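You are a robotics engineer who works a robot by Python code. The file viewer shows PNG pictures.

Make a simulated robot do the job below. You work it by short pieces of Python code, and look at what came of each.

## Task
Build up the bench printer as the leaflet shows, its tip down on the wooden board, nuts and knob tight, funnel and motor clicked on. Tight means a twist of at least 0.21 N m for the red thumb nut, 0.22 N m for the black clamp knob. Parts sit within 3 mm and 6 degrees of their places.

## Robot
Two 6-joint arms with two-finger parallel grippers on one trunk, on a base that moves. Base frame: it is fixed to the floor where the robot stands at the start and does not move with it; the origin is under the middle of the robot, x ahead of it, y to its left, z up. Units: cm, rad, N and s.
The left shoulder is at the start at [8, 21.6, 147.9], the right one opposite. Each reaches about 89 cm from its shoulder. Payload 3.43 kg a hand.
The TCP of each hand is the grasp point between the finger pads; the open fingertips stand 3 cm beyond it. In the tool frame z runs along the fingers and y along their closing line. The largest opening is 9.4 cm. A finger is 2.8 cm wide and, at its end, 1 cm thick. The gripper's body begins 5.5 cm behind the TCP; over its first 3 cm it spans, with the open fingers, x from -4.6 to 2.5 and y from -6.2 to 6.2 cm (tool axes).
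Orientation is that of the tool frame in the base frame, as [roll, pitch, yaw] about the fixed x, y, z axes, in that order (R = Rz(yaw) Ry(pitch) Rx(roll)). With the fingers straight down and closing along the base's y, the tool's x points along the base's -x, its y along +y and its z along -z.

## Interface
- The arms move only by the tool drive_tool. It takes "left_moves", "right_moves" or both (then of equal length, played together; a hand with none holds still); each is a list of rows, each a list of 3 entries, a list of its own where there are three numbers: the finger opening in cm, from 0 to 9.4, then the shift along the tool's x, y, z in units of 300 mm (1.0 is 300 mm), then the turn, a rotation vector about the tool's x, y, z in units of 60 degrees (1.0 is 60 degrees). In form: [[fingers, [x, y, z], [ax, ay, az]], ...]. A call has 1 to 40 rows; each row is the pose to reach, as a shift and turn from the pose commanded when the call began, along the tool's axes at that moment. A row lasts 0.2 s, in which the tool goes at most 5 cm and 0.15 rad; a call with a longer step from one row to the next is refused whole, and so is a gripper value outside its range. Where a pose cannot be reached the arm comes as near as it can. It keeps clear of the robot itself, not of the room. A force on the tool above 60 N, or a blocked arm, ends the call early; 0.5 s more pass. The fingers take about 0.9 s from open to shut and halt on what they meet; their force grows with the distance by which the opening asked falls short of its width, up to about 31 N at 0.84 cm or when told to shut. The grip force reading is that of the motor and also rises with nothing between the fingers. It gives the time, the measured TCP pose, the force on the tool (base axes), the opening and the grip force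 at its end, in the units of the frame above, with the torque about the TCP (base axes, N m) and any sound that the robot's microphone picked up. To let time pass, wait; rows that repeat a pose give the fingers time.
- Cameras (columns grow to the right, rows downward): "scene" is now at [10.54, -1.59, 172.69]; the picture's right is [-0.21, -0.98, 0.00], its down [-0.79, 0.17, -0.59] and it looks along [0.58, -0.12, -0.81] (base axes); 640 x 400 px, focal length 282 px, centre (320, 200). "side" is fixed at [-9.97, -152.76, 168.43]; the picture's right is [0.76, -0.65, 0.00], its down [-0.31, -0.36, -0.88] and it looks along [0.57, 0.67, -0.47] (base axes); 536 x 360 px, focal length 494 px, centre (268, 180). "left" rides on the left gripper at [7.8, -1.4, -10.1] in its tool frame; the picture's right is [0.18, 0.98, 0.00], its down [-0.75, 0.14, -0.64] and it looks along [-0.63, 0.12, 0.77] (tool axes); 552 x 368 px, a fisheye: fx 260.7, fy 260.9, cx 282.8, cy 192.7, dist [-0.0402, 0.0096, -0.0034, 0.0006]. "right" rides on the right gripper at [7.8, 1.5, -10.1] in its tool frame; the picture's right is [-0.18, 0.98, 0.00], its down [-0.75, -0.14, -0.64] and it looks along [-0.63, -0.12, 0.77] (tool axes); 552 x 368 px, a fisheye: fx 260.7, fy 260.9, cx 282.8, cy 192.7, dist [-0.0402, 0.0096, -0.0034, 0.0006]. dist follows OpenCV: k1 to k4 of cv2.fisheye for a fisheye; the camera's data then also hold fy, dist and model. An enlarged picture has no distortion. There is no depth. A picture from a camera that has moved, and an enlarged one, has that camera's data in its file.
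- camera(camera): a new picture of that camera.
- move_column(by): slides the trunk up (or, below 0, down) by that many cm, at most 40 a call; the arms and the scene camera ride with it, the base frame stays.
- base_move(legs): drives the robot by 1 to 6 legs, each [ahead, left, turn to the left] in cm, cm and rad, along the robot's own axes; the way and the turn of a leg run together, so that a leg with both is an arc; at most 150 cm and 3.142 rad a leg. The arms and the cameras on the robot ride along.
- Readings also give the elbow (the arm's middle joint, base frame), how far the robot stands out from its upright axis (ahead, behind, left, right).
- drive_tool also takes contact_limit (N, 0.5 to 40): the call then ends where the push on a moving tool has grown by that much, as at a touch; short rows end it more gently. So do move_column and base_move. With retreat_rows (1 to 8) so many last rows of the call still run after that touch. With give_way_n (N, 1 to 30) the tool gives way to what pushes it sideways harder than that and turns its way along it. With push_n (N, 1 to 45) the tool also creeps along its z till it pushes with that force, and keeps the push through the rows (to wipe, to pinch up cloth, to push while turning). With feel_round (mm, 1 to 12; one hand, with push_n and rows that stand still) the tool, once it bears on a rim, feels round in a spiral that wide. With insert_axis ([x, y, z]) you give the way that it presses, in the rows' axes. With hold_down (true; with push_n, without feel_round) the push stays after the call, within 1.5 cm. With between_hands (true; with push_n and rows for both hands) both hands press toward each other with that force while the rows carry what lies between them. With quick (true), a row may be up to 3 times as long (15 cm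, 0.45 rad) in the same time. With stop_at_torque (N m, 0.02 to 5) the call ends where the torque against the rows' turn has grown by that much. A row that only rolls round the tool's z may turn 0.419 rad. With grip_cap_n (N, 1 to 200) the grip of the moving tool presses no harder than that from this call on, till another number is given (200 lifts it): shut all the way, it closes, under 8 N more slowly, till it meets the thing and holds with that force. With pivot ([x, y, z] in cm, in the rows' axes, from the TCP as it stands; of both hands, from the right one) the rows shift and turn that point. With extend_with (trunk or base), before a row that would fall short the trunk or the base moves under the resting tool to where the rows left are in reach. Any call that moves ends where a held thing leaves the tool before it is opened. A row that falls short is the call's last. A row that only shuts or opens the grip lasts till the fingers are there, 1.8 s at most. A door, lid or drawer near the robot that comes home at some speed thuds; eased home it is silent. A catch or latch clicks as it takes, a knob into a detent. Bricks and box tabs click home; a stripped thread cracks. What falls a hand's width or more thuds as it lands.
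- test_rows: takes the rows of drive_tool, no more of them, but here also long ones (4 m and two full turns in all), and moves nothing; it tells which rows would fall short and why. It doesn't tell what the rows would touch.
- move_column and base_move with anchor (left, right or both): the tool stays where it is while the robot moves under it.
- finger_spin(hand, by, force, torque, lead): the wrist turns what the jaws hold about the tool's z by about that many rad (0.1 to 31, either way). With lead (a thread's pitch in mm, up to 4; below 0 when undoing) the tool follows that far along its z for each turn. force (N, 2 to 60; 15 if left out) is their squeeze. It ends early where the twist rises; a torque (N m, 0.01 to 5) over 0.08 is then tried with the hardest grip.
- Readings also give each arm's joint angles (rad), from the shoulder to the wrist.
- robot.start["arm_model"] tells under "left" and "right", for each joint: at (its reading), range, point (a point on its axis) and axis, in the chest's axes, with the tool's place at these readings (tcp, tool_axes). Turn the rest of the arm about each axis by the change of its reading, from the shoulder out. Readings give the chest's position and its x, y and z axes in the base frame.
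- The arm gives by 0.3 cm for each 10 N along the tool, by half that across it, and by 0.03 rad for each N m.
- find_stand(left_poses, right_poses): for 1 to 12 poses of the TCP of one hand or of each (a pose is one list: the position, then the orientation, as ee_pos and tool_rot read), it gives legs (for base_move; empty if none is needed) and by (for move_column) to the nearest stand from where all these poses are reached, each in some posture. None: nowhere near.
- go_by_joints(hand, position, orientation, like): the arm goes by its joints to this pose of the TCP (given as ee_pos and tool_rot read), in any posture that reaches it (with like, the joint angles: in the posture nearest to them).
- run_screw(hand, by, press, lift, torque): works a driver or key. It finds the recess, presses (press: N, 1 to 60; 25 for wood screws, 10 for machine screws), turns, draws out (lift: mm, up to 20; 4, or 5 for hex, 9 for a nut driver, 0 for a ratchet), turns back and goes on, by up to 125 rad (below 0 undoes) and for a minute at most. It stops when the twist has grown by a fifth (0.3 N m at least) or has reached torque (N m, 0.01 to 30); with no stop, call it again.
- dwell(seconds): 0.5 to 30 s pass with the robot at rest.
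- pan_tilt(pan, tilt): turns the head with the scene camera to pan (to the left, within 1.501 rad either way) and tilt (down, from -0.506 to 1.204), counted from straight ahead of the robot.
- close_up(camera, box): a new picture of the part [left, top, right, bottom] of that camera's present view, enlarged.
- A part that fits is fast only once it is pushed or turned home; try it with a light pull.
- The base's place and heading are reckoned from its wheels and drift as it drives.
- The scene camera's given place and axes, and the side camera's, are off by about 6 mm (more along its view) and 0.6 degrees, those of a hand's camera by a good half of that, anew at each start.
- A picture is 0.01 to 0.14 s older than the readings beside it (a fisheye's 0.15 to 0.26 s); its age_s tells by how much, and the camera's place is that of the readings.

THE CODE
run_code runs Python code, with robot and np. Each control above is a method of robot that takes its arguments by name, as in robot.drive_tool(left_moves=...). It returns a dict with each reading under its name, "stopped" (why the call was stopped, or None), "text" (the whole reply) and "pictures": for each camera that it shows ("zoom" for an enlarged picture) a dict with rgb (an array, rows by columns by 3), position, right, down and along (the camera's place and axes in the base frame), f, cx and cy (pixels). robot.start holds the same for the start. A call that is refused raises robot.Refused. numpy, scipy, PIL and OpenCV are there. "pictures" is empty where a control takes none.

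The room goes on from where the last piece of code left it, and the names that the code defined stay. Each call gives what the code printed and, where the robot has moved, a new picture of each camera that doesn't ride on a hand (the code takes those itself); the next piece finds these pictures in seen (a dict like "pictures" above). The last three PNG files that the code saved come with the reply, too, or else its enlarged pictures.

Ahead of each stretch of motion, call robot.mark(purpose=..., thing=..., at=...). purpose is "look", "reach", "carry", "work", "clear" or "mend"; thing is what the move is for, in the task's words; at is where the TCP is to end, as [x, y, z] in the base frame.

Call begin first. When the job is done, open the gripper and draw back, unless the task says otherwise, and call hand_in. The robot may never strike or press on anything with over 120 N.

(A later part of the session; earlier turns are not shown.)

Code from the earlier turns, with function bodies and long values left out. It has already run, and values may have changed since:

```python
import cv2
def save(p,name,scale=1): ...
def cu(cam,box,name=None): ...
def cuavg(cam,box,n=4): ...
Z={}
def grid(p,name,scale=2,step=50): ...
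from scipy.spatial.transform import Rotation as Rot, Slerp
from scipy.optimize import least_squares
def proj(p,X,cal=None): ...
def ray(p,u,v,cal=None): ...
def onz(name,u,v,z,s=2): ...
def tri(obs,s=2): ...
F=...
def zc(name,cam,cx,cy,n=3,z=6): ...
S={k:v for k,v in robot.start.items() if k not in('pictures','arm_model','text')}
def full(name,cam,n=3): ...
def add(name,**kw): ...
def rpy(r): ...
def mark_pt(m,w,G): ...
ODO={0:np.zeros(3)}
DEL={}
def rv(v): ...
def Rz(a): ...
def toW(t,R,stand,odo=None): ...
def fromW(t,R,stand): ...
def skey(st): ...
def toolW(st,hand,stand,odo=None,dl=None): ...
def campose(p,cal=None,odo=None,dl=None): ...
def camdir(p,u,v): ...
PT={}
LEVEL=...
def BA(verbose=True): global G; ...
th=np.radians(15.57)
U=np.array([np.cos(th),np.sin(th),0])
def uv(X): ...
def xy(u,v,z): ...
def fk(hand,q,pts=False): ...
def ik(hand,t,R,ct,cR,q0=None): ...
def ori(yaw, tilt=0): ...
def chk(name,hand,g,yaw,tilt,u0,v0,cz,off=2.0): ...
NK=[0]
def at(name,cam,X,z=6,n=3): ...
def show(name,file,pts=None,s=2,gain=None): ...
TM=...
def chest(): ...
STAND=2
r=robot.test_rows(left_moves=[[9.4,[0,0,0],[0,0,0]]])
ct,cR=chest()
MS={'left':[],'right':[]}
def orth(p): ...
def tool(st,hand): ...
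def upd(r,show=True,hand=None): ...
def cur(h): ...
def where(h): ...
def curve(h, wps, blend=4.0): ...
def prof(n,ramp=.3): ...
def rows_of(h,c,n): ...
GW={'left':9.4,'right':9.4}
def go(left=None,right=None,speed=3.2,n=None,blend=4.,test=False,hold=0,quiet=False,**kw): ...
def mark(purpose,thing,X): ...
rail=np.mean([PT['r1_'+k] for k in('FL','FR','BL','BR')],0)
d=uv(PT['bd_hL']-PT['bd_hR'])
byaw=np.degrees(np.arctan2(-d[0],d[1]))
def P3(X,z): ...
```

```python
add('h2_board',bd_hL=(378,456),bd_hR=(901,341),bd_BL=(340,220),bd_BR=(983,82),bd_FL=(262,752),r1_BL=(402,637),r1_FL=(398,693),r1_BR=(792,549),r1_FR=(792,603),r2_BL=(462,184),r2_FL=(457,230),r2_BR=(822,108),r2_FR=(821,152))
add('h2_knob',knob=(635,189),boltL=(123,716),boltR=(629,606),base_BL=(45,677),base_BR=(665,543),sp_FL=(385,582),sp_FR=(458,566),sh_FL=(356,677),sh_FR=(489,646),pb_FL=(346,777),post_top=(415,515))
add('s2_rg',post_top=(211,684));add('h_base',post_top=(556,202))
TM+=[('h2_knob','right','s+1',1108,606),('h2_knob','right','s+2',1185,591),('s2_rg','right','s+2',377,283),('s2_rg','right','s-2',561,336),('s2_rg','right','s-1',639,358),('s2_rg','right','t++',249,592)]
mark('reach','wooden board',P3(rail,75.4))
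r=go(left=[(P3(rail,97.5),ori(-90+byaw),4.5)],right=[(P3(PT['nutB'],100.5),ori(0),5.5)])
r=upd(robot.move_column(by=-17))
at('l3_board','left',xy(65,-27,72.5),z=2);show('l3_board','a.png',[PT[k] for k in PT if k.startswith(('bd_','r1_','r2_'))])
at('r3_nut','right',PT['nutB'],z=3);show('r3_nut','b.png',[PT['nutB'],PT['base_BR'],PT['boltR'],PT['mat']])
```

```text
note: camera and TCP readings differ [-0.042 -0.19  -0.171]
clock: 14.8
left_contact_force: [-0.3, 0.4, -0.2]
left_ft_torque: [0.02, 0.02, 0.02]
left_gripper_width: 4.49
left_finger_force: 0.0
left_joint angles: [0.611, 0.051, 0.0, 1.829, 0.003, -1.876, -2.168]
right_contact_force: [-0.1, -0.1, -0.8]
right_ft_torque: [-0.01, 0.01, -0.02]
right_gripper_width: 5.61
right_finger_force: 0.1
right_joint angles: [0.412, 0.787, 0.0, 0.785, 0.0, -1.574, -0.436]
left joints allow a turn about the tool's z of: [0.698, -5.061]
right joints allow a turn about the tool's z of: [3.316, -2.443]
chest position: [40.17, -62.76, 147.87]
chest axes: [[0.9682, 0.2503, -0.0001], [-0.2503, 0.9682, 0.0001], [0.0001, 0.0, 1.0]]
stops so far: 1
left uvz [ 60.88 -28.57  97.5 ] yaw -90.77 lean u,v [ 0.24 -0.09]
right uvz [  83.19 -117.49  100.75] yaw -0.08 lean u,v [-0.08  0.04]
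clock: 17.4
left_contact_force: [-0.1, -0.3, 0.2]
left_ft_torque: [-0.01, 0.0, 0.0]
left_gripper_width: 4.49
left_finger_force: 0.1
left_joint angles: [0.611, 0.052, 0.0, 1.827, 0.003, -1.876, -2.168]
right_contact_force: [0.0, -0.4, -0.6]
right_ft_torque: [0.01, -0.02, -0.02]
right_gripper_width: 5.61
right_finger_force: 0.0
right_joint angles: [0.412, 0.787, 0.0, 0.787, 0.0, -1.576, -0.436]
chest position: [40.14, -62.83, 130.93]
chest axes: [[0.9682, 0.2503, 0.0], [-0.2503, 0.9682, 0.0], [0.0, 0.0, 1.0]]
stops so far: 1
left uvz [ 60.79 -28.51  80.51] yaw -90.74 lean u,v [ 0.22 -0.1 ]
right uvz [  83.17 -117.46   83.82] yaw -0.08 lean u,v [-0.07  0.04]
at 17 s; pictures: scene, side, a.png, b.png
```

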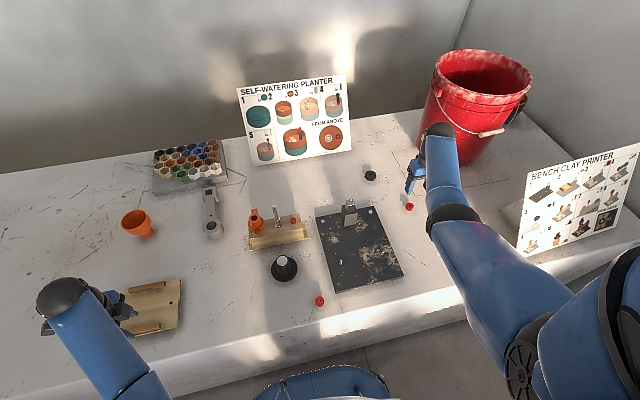

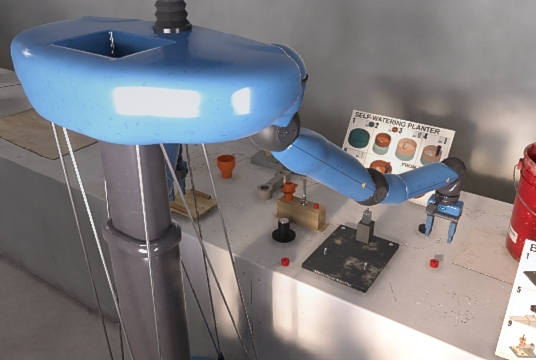

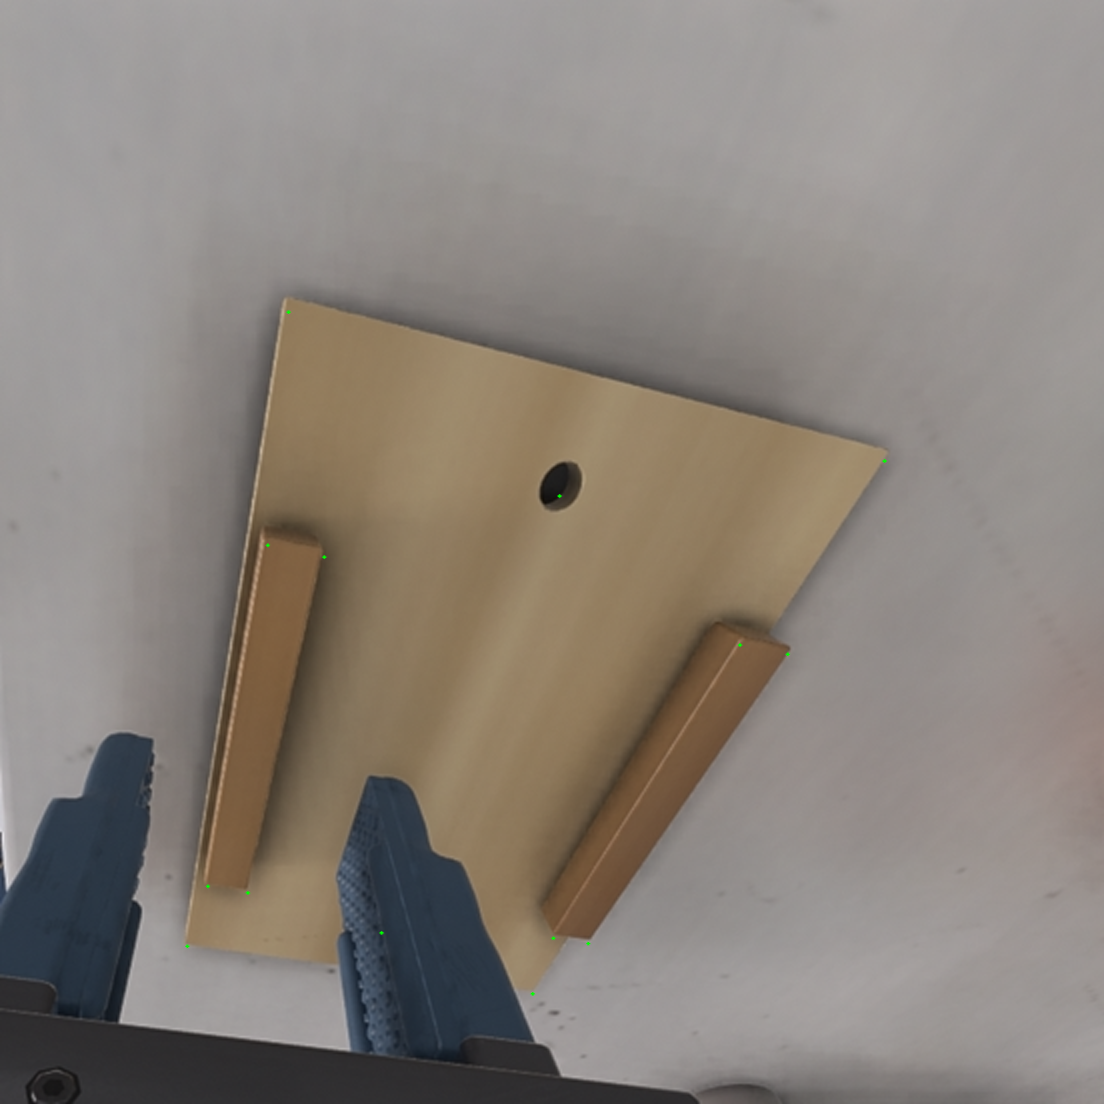

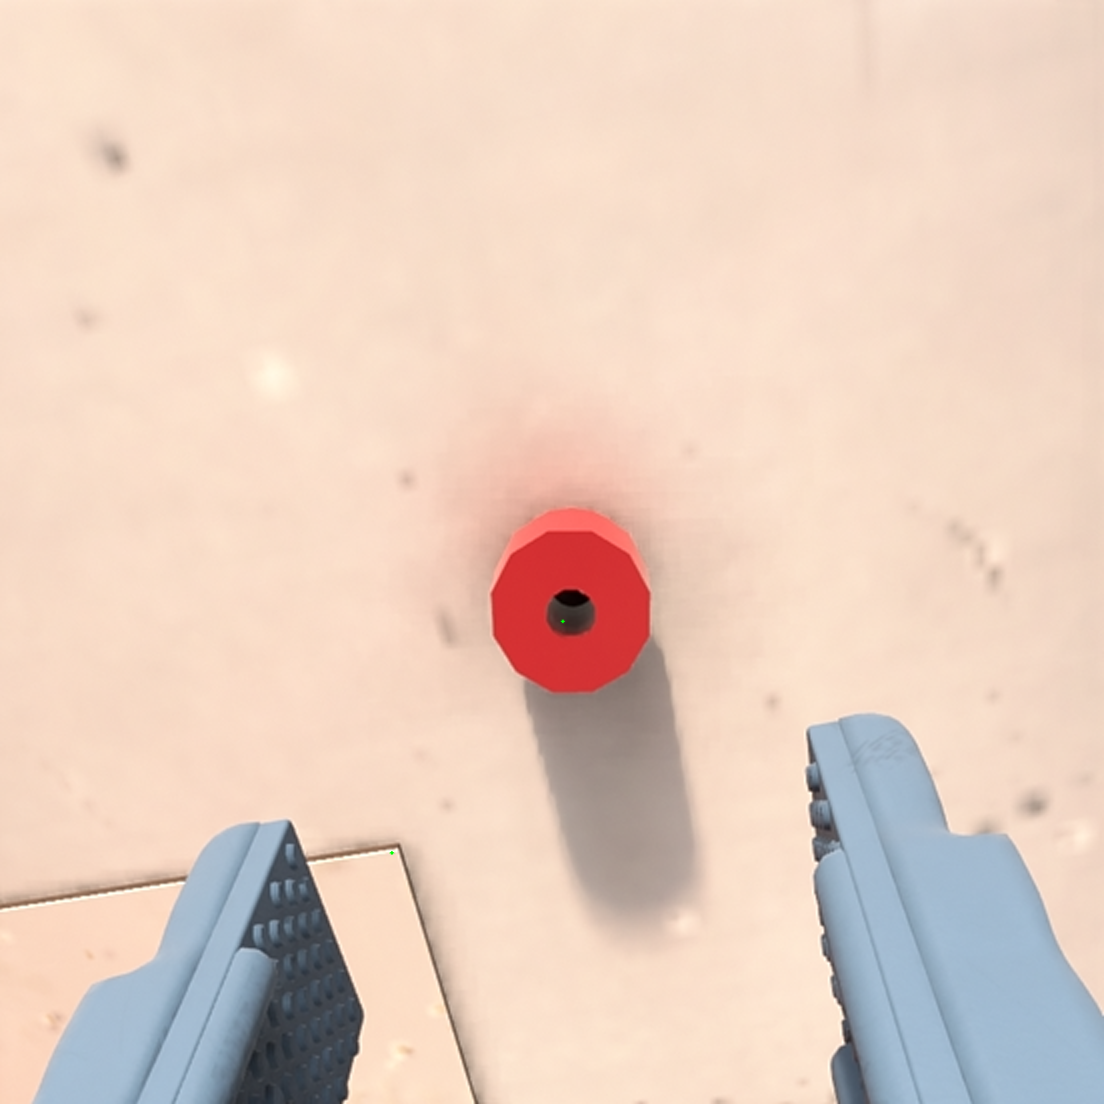

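```python
STAND=3;ODO[3]=ODO[2].copy()
for n in('l3_board','r3_nut'): Z[n]['stand']=3
add('l3_board',bd_FL=(286,298),bd_BL=(887,451),bd_hL=(560.5,486.5),bd_FR=(187,944),bd_BR=(532,992),r1_FL=(264,536),r1_BL=(322,548),r2_FL=(741,638),r2_BL=(790,648))
add('r3_nut',nutB=(570.5,613),mat=(398,848))
TM+=[('l3_board','left','t+-',153,739),('l3_board','left','t++',370,776),('l3_board','left','t-+',336,876),('l3_board','left','s-2',53,1087),('r3_nut','right','t+-',290,820),('r3_nut','right','t--',364,1016),('r3_nut','right','t++',807,728)]
def patch(name,X,half=1.2,res=.02):
    g=np.arange(-half,half+1e-6,res);P=X+g[None,:,None]*np.array([1,0,0])+g[:,None,None]*np.array([0,1,0])
    c=(proj(Z[name],P)-.5).astype(np.float32);H,W=Z[name]['rgb'].shape[:2]
    m=c[len(g)//2,len(g)//2]
    if not(8<m[0]<W-8 and 8<m[1]<H-8): return None
    im=cv2.cvtColor(Z[name]['rgb'],cv2.COLOR_RGB2GRAY).astype(np.float32)
    return cv2.GaussianBlur(cv2.remap(im,c[...,0],c[...,1],cv2.INTER_LINEAR,borderMode=cv2.BORDER_REPLICATE),(0,0),1.5)
REF={'k%d'%i:'h2_base' for i in range(1,9)}
for i,c in enumerate([(519,88),(523,216),(533,266),(828,67),(905,351),(1048,151),(991,300),(514,153),(679,389),(1240,731)]):
    k='k%d'%(9+i);add('h2_base',**{k:c});REF[k]='h2_base';PT[k]=onz('h2_base',*c,PT['k1'][2]);LEVEL[0].append(k)
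def auto(name,keys=None,thr=.85):
    got=[]
    for k in keys or REF:
        o=[o for o in F[k] if o[0]==REF[k]][0];X0=onz(*o,PT[k][2])
        T=patch(REF[k],X0,.5);I=patch(name,PT[k],.9)
        if T is None or I is None: continue
        c=cv2.matchTemplate(I,T,cv2.TM_CCOEFF_NORMED);j,i=np.unravel_index(c.argmax(),c.shape)
        if c[j,i]<thr or not(0<i<c.shape[1]-1 and 0<j<c.shape[0]-1): continue
        sub=lambda a,b,d:(a-d)/(2*(a-2*b+d))
        dx=(i+sub(*c[j,i-1:i+2])-20)*.02;dy=(j+sub(*c[j-1:j+2,i])-20)*.02
        add(name,**{k:proj(Z[name],PT[k]+[dx,dy,0])*2});got.append(uv([dx,dy,0])[:2])
    print(name,len(got),'marks, mean shift u,v',np.mean(got,0) if got else None)
at('h3_base','scene',xy(74,-94,73),z=5);auto('h3_base')
for n in('h1_base','h2_knob','s_base','h_base','r1_base','r2_base','s_base2'): auto(n,['k%d'%i for i in range(9,19)])
show('h3_base','a.png')
at('h3_mot','scene',xy(68,-72,73),z=5);show('h3_mot','b.png')
at('h3_lg','scene',xy(63,-31,79),z=5);show('h3_lg','c.png')
```

```text
h3_base 18 marks, mean shift u,v [0.036 0.054]
h1_base 7 marks, mean shift u,v [-0.008  0.014]
h2_knob 4 marks, mean shift u,v [ 0.005 -0.006]
s_base 8 marks, mean shift u,v [0.003 0.015]
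h_base 9 marks, mean shift u,v [-0.02   0.017]
r1_base 5 marks, mean shift u,v [0.024 0.021]
r2_base 7 marks, mean shift u,v [0.015 0.026]
s_base2 5 marks, mean shift u,v [-0.     0.017]
at 17 s; pictures: a.png, b.png, c.png
```

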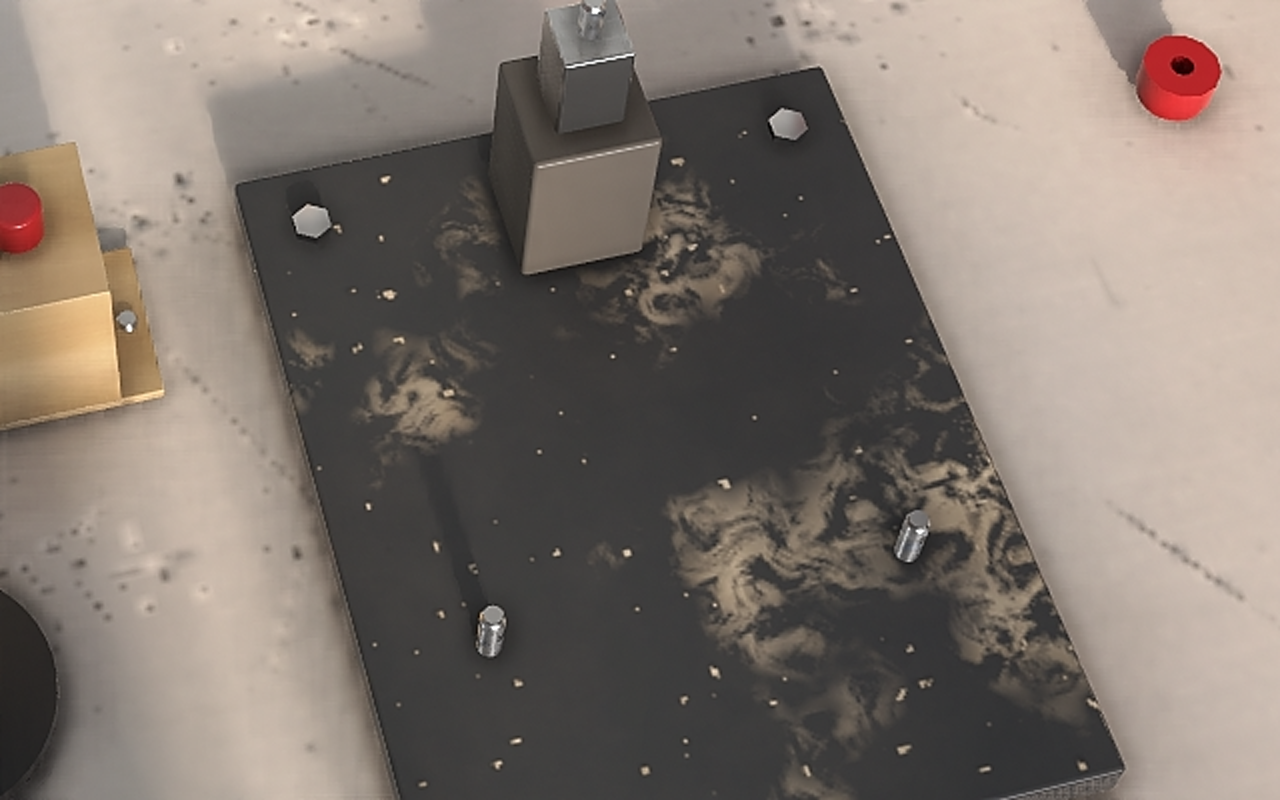

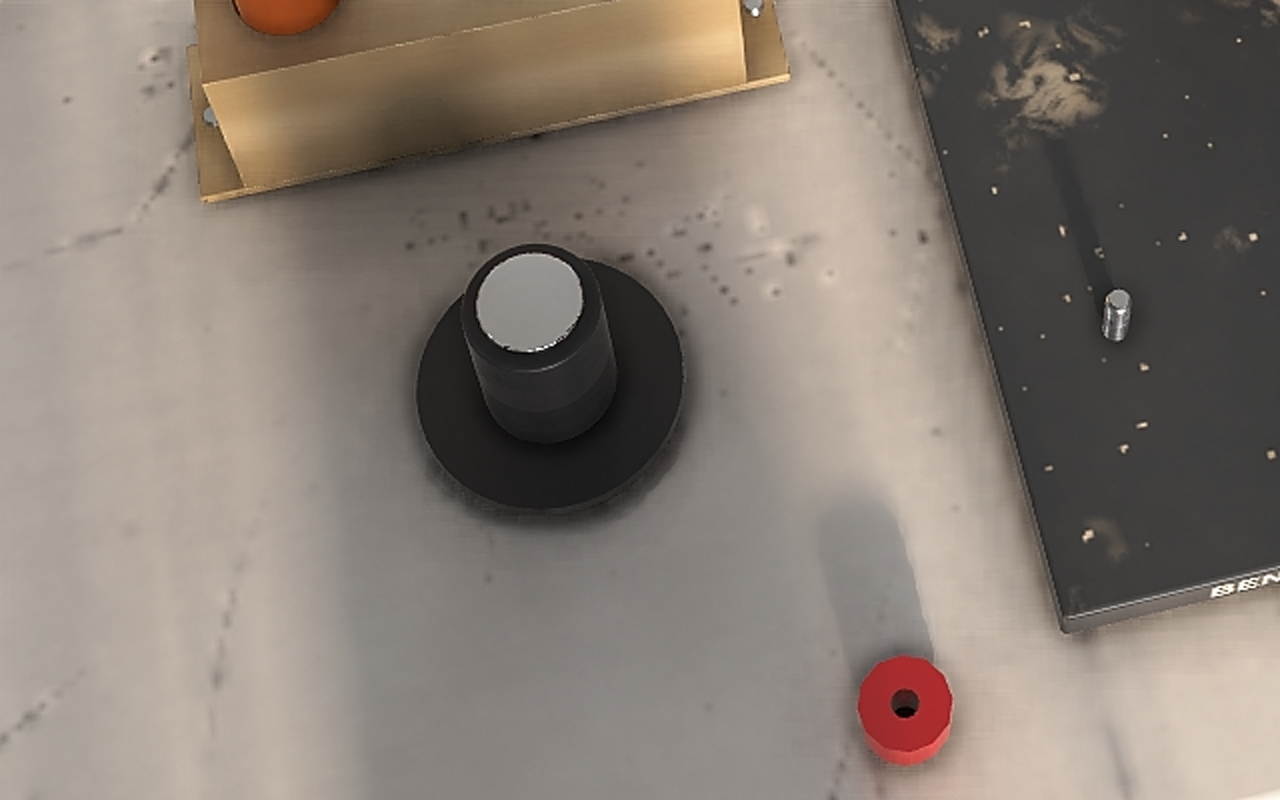

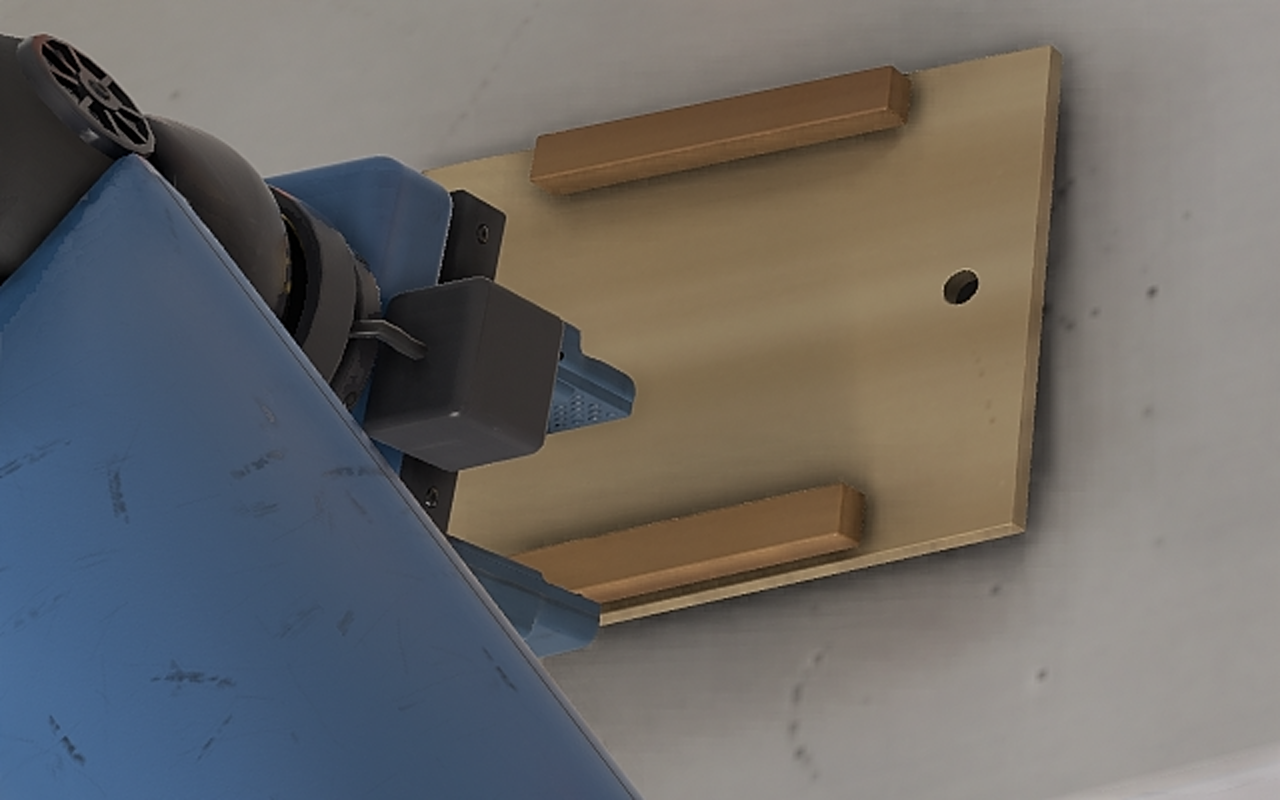

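```python
add('h3_base',studL_top=(492,615),studR_top=(919,519),boltL=(311,218),boltR=(788,122),nutB=(1182,65),sp_FL=(567,69),sp_FR=(635,55),sh_FL=(536,166),sh_FR=(661,140),pb_FL=(523,276),base_FR=(1126,769),base_BL=(236,186),base_BR=(822,67),rack_FR=(110,292),rack_BR=(75,142))
add('h3_mot',nutA=(905.5,703),motor=(529,301),rack_FL=(204,85),rackfoot_FL=(202,199))
add('h3_lg',bd_hR=(960.5,287),bd_BR=(1052,45),bd_FR=(1015,522),spot1=(1042,675),spot2=(995,590),spot3=(1152,292),r2_BR=(892,66),r2_FR=(888,110),r1_BR=(841,483),r1_FR=(838,535),r2_FL=(529,181),r2_BL=(538,137))
TM+=[('h3_lg','left','t-+',632,416)]
BA()
for k in DEL: print(k,DEL[k][:3],DEL[k][3:]*1000)
for k in ['studL_top','studR_top','post_top','k1','nutA','nutB','knob','bd_hL','bd_hR','spot1','sp_FL','sp_FR','sh_FL','sh_FR']: print(k,uv(PT[k]))
rail=np.mean([PT['r1_'+k] for k in('FL','FR','BL','BR')],0);d=uv(PT['bd_hL']-PT['bd_hR']+PT['bd_FL']-PT['bd_FR']+PT['bd_BL']-PT['bd_BR']);byaw=np.degrees(np.arctan2(-d[0],d[1]));print(uv(rail),byaw)
where('left');where('right')
z=PT['bd_hL'][2];print('hole dia',np.linalg.norm(onz('l3_board',557,511,z)-onz('l3_board',565,461,z)),'nut',np.linalg.norm(onz('r3_nut',491,615,71.7)-onz('r3_nut',650,615,71.7)))
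```

```text
rms 0.5272974924395413 bad [('r_f', 't-+', np.float64(4.7)), ('s2_rg', 't++', np.float64(3.5))]
scene [ 0.043 -0.201  0.991] [ 0.599 -0.194  0.126] sd [0.067 0.08  0.072] [0.051 0.046 0.039]
side [-0.084 -0.439 -0.216] [-0.047 -0.041  0.16 ] sd [0.145 0.12  0.115] [0.042 0.05  0.034]
left [0.104 0.05  0.09 ] [ 0.068 -0.393  0.069] sd [0.013 0.036 0.047] [0.066 0.048 0.043]
right [0.479 0.254 0.264] [ 0.035 -0.221  0.123] sd [0.012 0.035 0.047] [0.059 0.047 0.044]
G [ 2.436  3.932  2.151 -6.416  1.371  3.004  0.096]
odo 1 [-0.576  0.476] -0.0078 [0.061 0.06  0.001]
odo 2 [-0.577  0.552] -0.0062 [0.062 0.062 0.001]
odo 3 [-0.473  0.505] -0.0072 [0.062 0.057 0.001]
(0.0, 'left') [-0.03   0.04  -0.014] [0.488 0.261 0.029]
(0.0, 'right') [ 0.016 -0.043 -0.009] [-1.681 -0.326 -0.287]
(0.0, 'scene') [ 0.014  0.002 -0.006] [ 0.182 -0.613 -0.105]
(1.0, 'left') [-0.012 -0.006  0.018] [ 0.126  0.009 -0.58 ]
(1.0, 'right') [0.011 0.016 0.02 ] [-1.343  0.109 -0.537]
(1.0, 'scene') [ 0.    -0.01   0.001] [-0.194 -0.248  0.759]
(2.0, 'left') [-0.026  0.007 -0.007] [-0.201 -0.069  0.081]
(2.0, 'right') [0.008 0.003 0.009] [3.44  0.663 0.357]
(2.0, 'scene') [ 0.017 -0.01   0.003] [-0.214  0.082 -0.86 ]
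(4.0, 'left') [ 0.018 -0.024 -0.023] [-0.003  0.014 -0.07 ]
(4.0, 'right') [0.011 0.01  0.004] [ 0.048 -0.051 -0.008]
(4.0, 'scene') [-0.029  0.014  0.   ] [0.105 0.65  0.207]
studL_top [ 67.39  -87.045  73.819]
studR_top [  67.377 -101.068   73.825]
post_top [ 82.379 -94.026  83.911]
k1 [ 65.972 -87.605  71.545]
nutA [ 57.564 -77.918  71.656]
nutB [  83.178 -117.696   71.669]
knob [ 100.787 -108.861   71.676]
bd_hL [ 67.053 -21.974  72.205]
bd_hR [ 66.838 -35.954  72.205]
spot1 [ 56.318 -37.948  69.954]
sp_FL [ 81.215 -92.912  82.278]
sp_FR [ 81.204 -95.174  82.291]
sh_FL [ 80.312 -91.946  78.312]
sh_FR [ 80.294 -96.197  78.381]
[ 60.95  -28.863  73.564] -0.8737175028988393
left uvz [ 60.86 -28.64  80.51] yaw -90.75 lean u,v [ 0.22 -0.1 ]
right uvz [  83.24 -117.59   83.82] yaw -0.09 lean u,v [-0.07  0.04]
hole dia 0.9899054233700296 nut 2.7226774484645757
at 17 s; pictures: none, as the robot has not moved
```

```python
def grip(h,w,n=1,quiet=False,**kw):
    r=robot.drive_tool(**{h+'_moves':[[w,[0,0,0],[0,0,0]]]*n},**kw);GW[h]=w;return upd(r,not quiet,h)
r=go(left=[(P3(rail,75.35),ori(-90+byaw),3.2)],n=6,quiet=True);where('left');print(r['left_contact_force'])
r=grip('left',0)
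at('l4_board','left',xy(65,-27,72.5),z=2);show('l4_board','a.png',[PT[k] for k in PT if k.startswith(('bd_','r1_','r2_'))])
```

```text
left uvz [ 61.   -28.77  75.2 ] yaw -90.75 lean u,v [ 0.12 -0.05]
[0.5, -0.1, 2.8]
clock: 19.8
left_contact_force: [-0.2, 0.4, 0.1]
left_mean force: [-0.05, -0.16, 1.29]
left_ft_torque: [0.0, -0.07, 0.0]
left_gripper_width: 1.32
left_finger_force: 31.1
left_joint angles: [0.602, 0.04, 0.0, 1.679, -0.002, -1.723, -2.161]
left joints allow a turn about the tool's z of: [0.698, -5.061]
chest position: [40.16, -62.84, 130.92]
chest axes: [[0.9682, 0.2503, -0.0001], [-0.2503, 0.9682, 0.0001], [0.0002, -0.0001, 1.0]]
stops so far: 1
left uvz [ 61.12 -28.83  75.2 ] yaw -90.78 lean u,v [-0.23 -0.01]
at 20 s; pictures: scene, side, a.png
```

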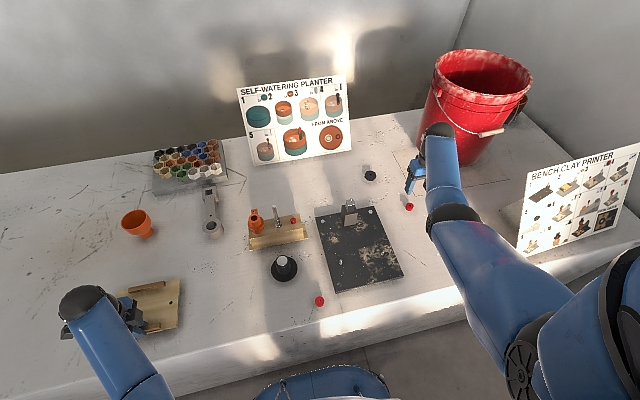

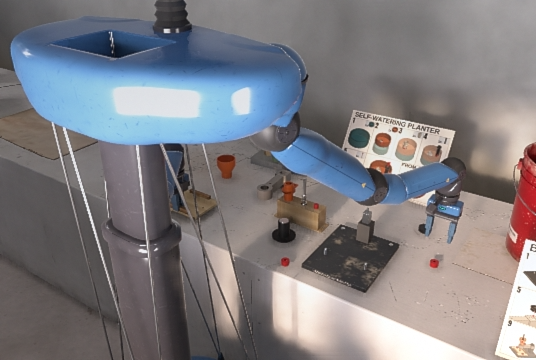

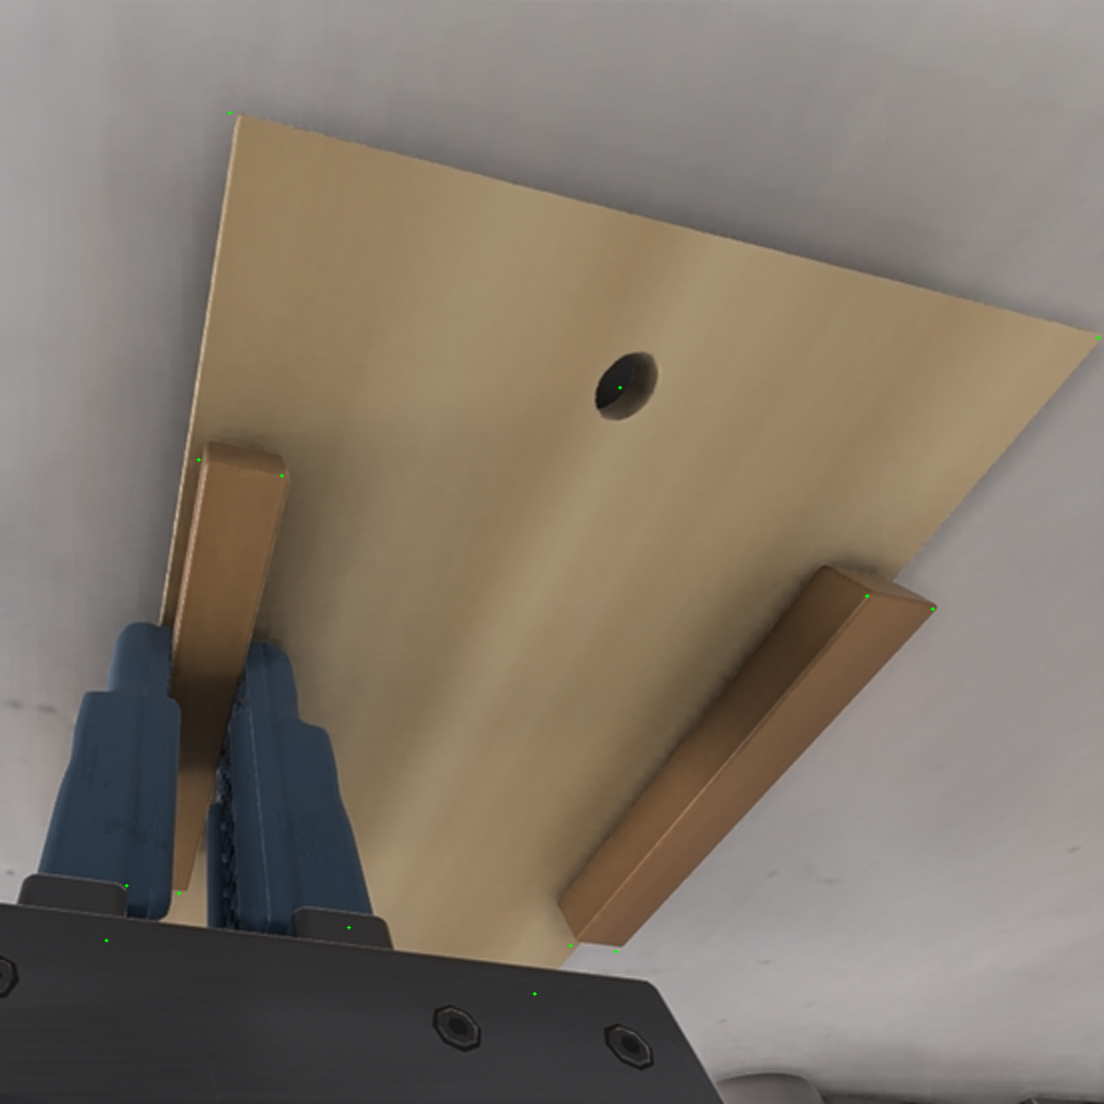

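```python
MID=(PT['studL_top']+PT['studR_top'])/2
bdplace=P3(MID-6.0*U,75.35)
mark('carry','wooden board',bdplace)
t,R=cur('left')
r=go(left=[(P3(t,78.5),ori(-90.8),0)],n=6)
at('l5_board','left',xy(65,-27,75.8),z=2);show('l5_board','a.png')
at('h5_lg','scene',xy(64,-32,77),z=5);show('h5_lg','b.png')
```

```text
clock: 21.3
left_contact_force: [-0.2, 1.0, -1.4]
left_ft_torque: [-0.02, 0.07, -0.02]
left_gripper_width: 1.32
left_finger_force: 30.7
left_joint angles: [0.602, 0.047, 0.0, 1.772, 0.0, -1.822, -2.162]
left joints allow a turn about the tool's z of: [0.698, -5.061]
chest position: [40.17, -62.81, 130.92]
chest axes: [[0.9682, 0.2503, -0.0003], [-0.2503, 0.9682, -0.0001], [0.0003, 0.0001, 1.0]]
stops so far: 1
left uvz [ 61.05 -28.82  78.47] yaw -90.77 lean u,v [-0.25 -0.15]
at 21 s; pictures: scene, side, a.png, b.png
```

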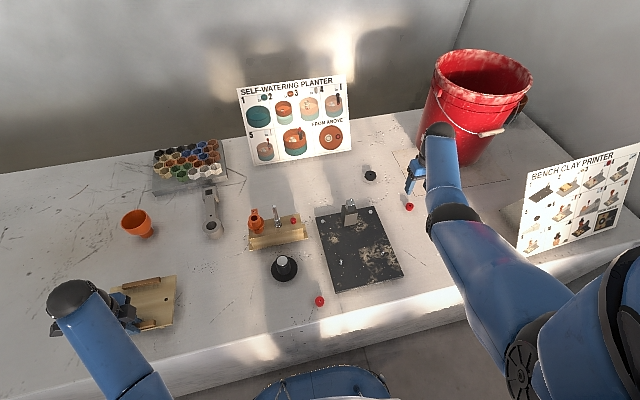

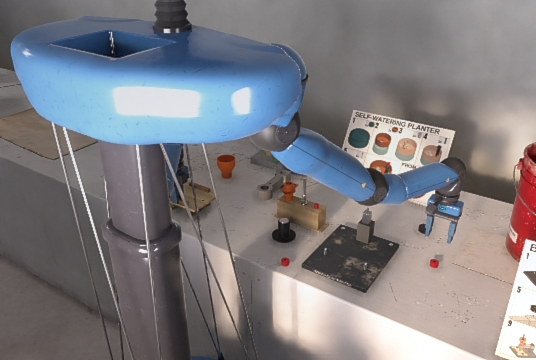

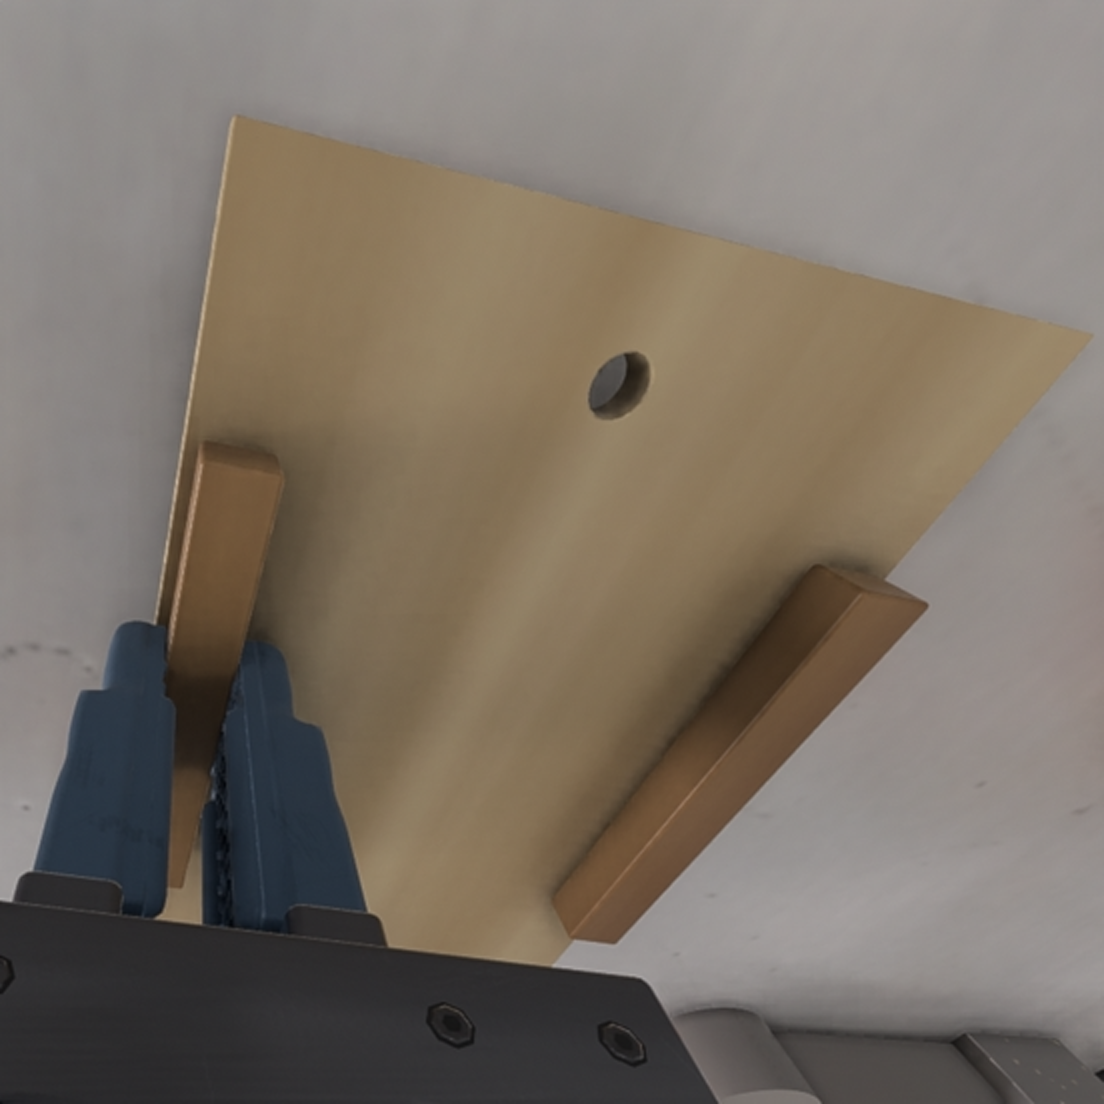

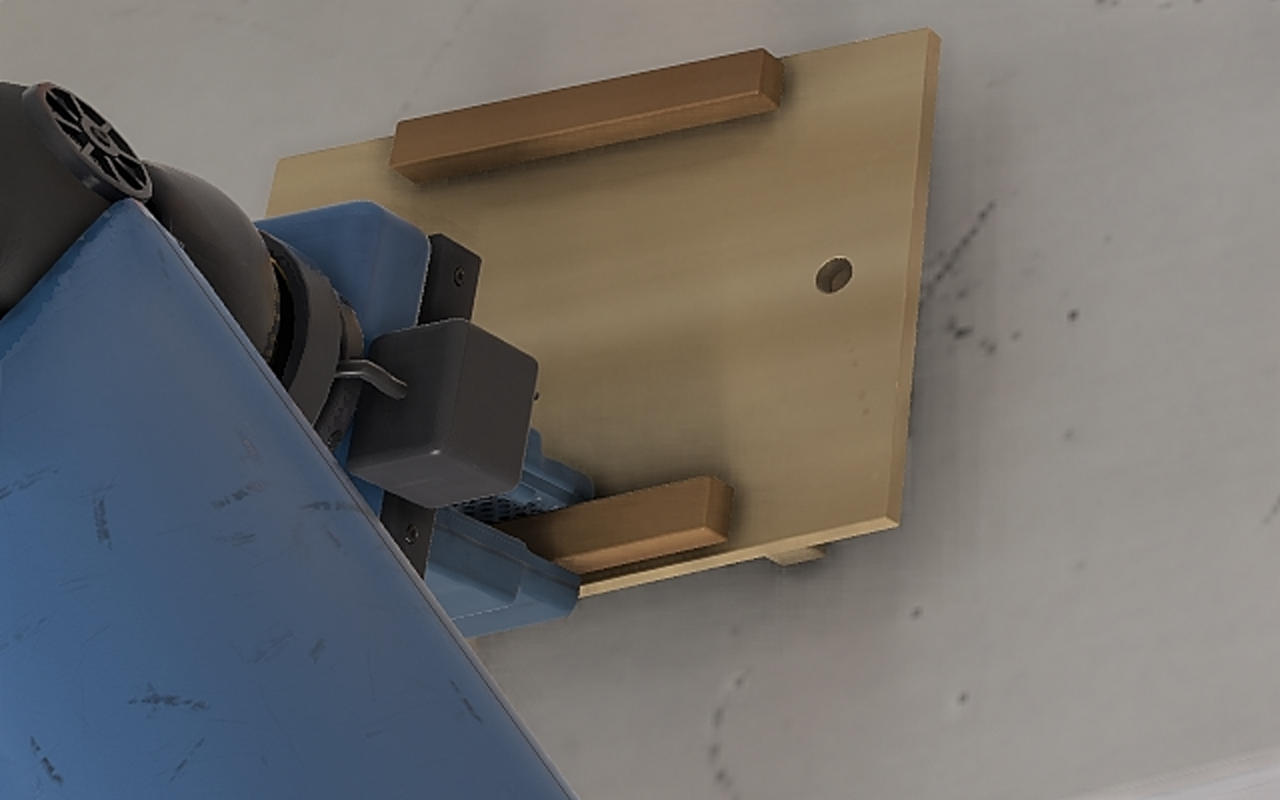

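```python
def fitpose(model,obs,t0,R0_,prior=None):
    # obs: (picture, key, u, v) in 2x pixels; gives the world pose
    def f(x):
        R=rv(x[3:])@R0_;r=[]
        for n,k,u,v in obs:
            X=t0+x[:3]+R@model[k];D=np.linalg.norm(X-campose(Z[n])[0]);s=np.hypot(.6,.015*Z[n]['f']/D)
            r.append((proj(Z[n],X)-[u/2,v/2])/s)
        r.append(x/(prior if prior is not None else [2,2,2,.1,.1,.1]))
        return np.concatenate(r)
    s=least_squares(f,np.zeros(6));print('fit rms',np.sqrt(np.mean(s.fun**2)).round(2))
    return t0+s.x[:3],rv(s.x[3:])@R0_
bc=(PT['bd_hL']+PT['bd_hR'])/2;bR=Rz(th+np.radians(byaw))
BM={k:bR.T@(PT[k]-bc) for k in PT if k.startswith(('bd_','r1_','r2_'))};print({k:v.round(2) for k,v in BM.items() if k[0]=='b'})
obs=[('l5_board',k,*c) for k,c in dict(bd_FL=(236,116),bd_BL=(1093,335),bd_hL=(618.5,386),r2_FL=(862,594),r2_BL=(928,605),r1_FL=(201,459),r1_BL=(284,475),r2_BR=(614,942),r2_FR=(571,937)).items()]
obs2=[('h5_lg',k,*c) for k,c in dict(bd_BL=(279,159),bd_BR=(927,28),bd_FR=(886,516),bd_hR=(834,275)).items()]
t,R=cur('left')
for o in (obs,obs+obs2):
    bt,bRR=fitpose(BM,o,bc+[0,0,3.25],bR);inh=(R.T@(bt-t),R.T@bRR);print(uv(bt),np.degrees(Rot.from_matrix(Rz(-th)@bRR).as_rotvec()),inh[0])
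def tool_for(inh,ot,oR): R=oR@inh[1].T;return ot-R@inh[0],R
tp,Rp=tool_for(inh,P3(MID,72.35),Rz(th));print(uv(tp))
W=[(xy(60.5,-42,82.6),Rp,0),(xy(61,-84,82.6),Rp,0),(P3(tp,79.6),Rp,0),(P3(tp,78.2),Rp,0)]
go(left=W,test=True)
```

```text
{'bd_hL': array([ 0.  ,  6.99, -0.  ]), 'bd_hR': array([-0.  , -6.99,  0.  ]), 'bd_FL': array([-6.97,  8.97, -0.01]), 'bd_FR': array([-6.96, -9.01, -0.04]), 'bd_BR': array([ 6.95, -9.03, -0.  ]), 'bd_BL': array([6.96, 8.96, 0.  ])}
fit rms 0.81
[ 67.045 -28.94   75.32 ] [ 0.208  0.026 -0.668] [-0.029  6.01   3.124]
fit rms 1.04
[ 67.066 -28.948  75.297] [ 0.123 -0.063 -0.669] [-0.036  6.031  3.147]
[ 61.369 -93.995  75.529]
left 27 rows; ik err 0.0 margin 0.04 elbow z 95.0 q [-0.93  0.58  0.    0.98  0.01 -1.56 -0.61]
every row is in reach
at 21 s; pictures: scene, side
```

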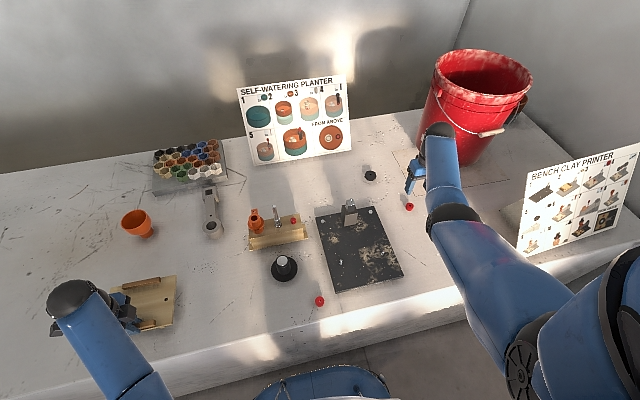

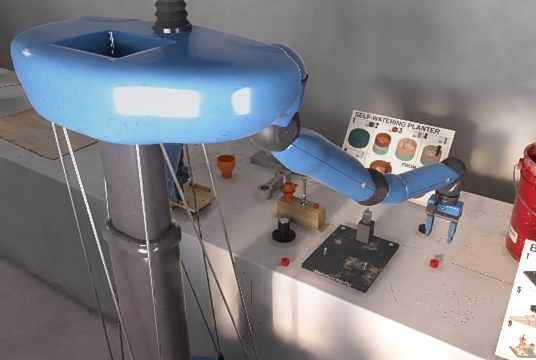

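```python
print(uv(toW(np.array(S['right_elbow']),np.eye(3),STAND)[0]))
r=go(left=W,hold=1)
t,R=cur('left');bt,bRR=t+R@inh[0],R@inh[1];pts=[bt+bRR@v for v in BM.values()]
at('l6_board','left',t+R@[2,4,3],z=2);show('l6_board','a.png',[PT['studL_top']])
at('s6_board','side',bt,z=6);show('s6_board','b.png')
at('h6_board','scene',bt,z=5);show('h6_board','c.png')
```

```text
[  54.436 -104.385  107.83 ]
clock: 27.0
left_contact_force: [0.1, 0.4, -1.3]
left_ft_torque: [-0.04, 0.08, 0.01]
left_gripper_width: 1.32
left_finger_force: 30.3
left_joint angles: [-0.935, 0.578, 0.0, 0.988, 0.007, -1.562, -0.613]
left joints allow a turn about the tool's z of: [2.269, -3.491]
chest position: [40.18, -62.82, 130.92]
chest axes: [[0.9682, 0.2503, -0.0003], [-0.2503, 0.9682, 0.0001], [0.0004, 0.0, 1.0]]
stops so far: 1
left uvz [ 61.23 -94.11  78.19] yaw -90.24 lean u,v [-0.19 -0.38]
at 27 s; pictures: scene, side, a.png, b.png, c.png
```

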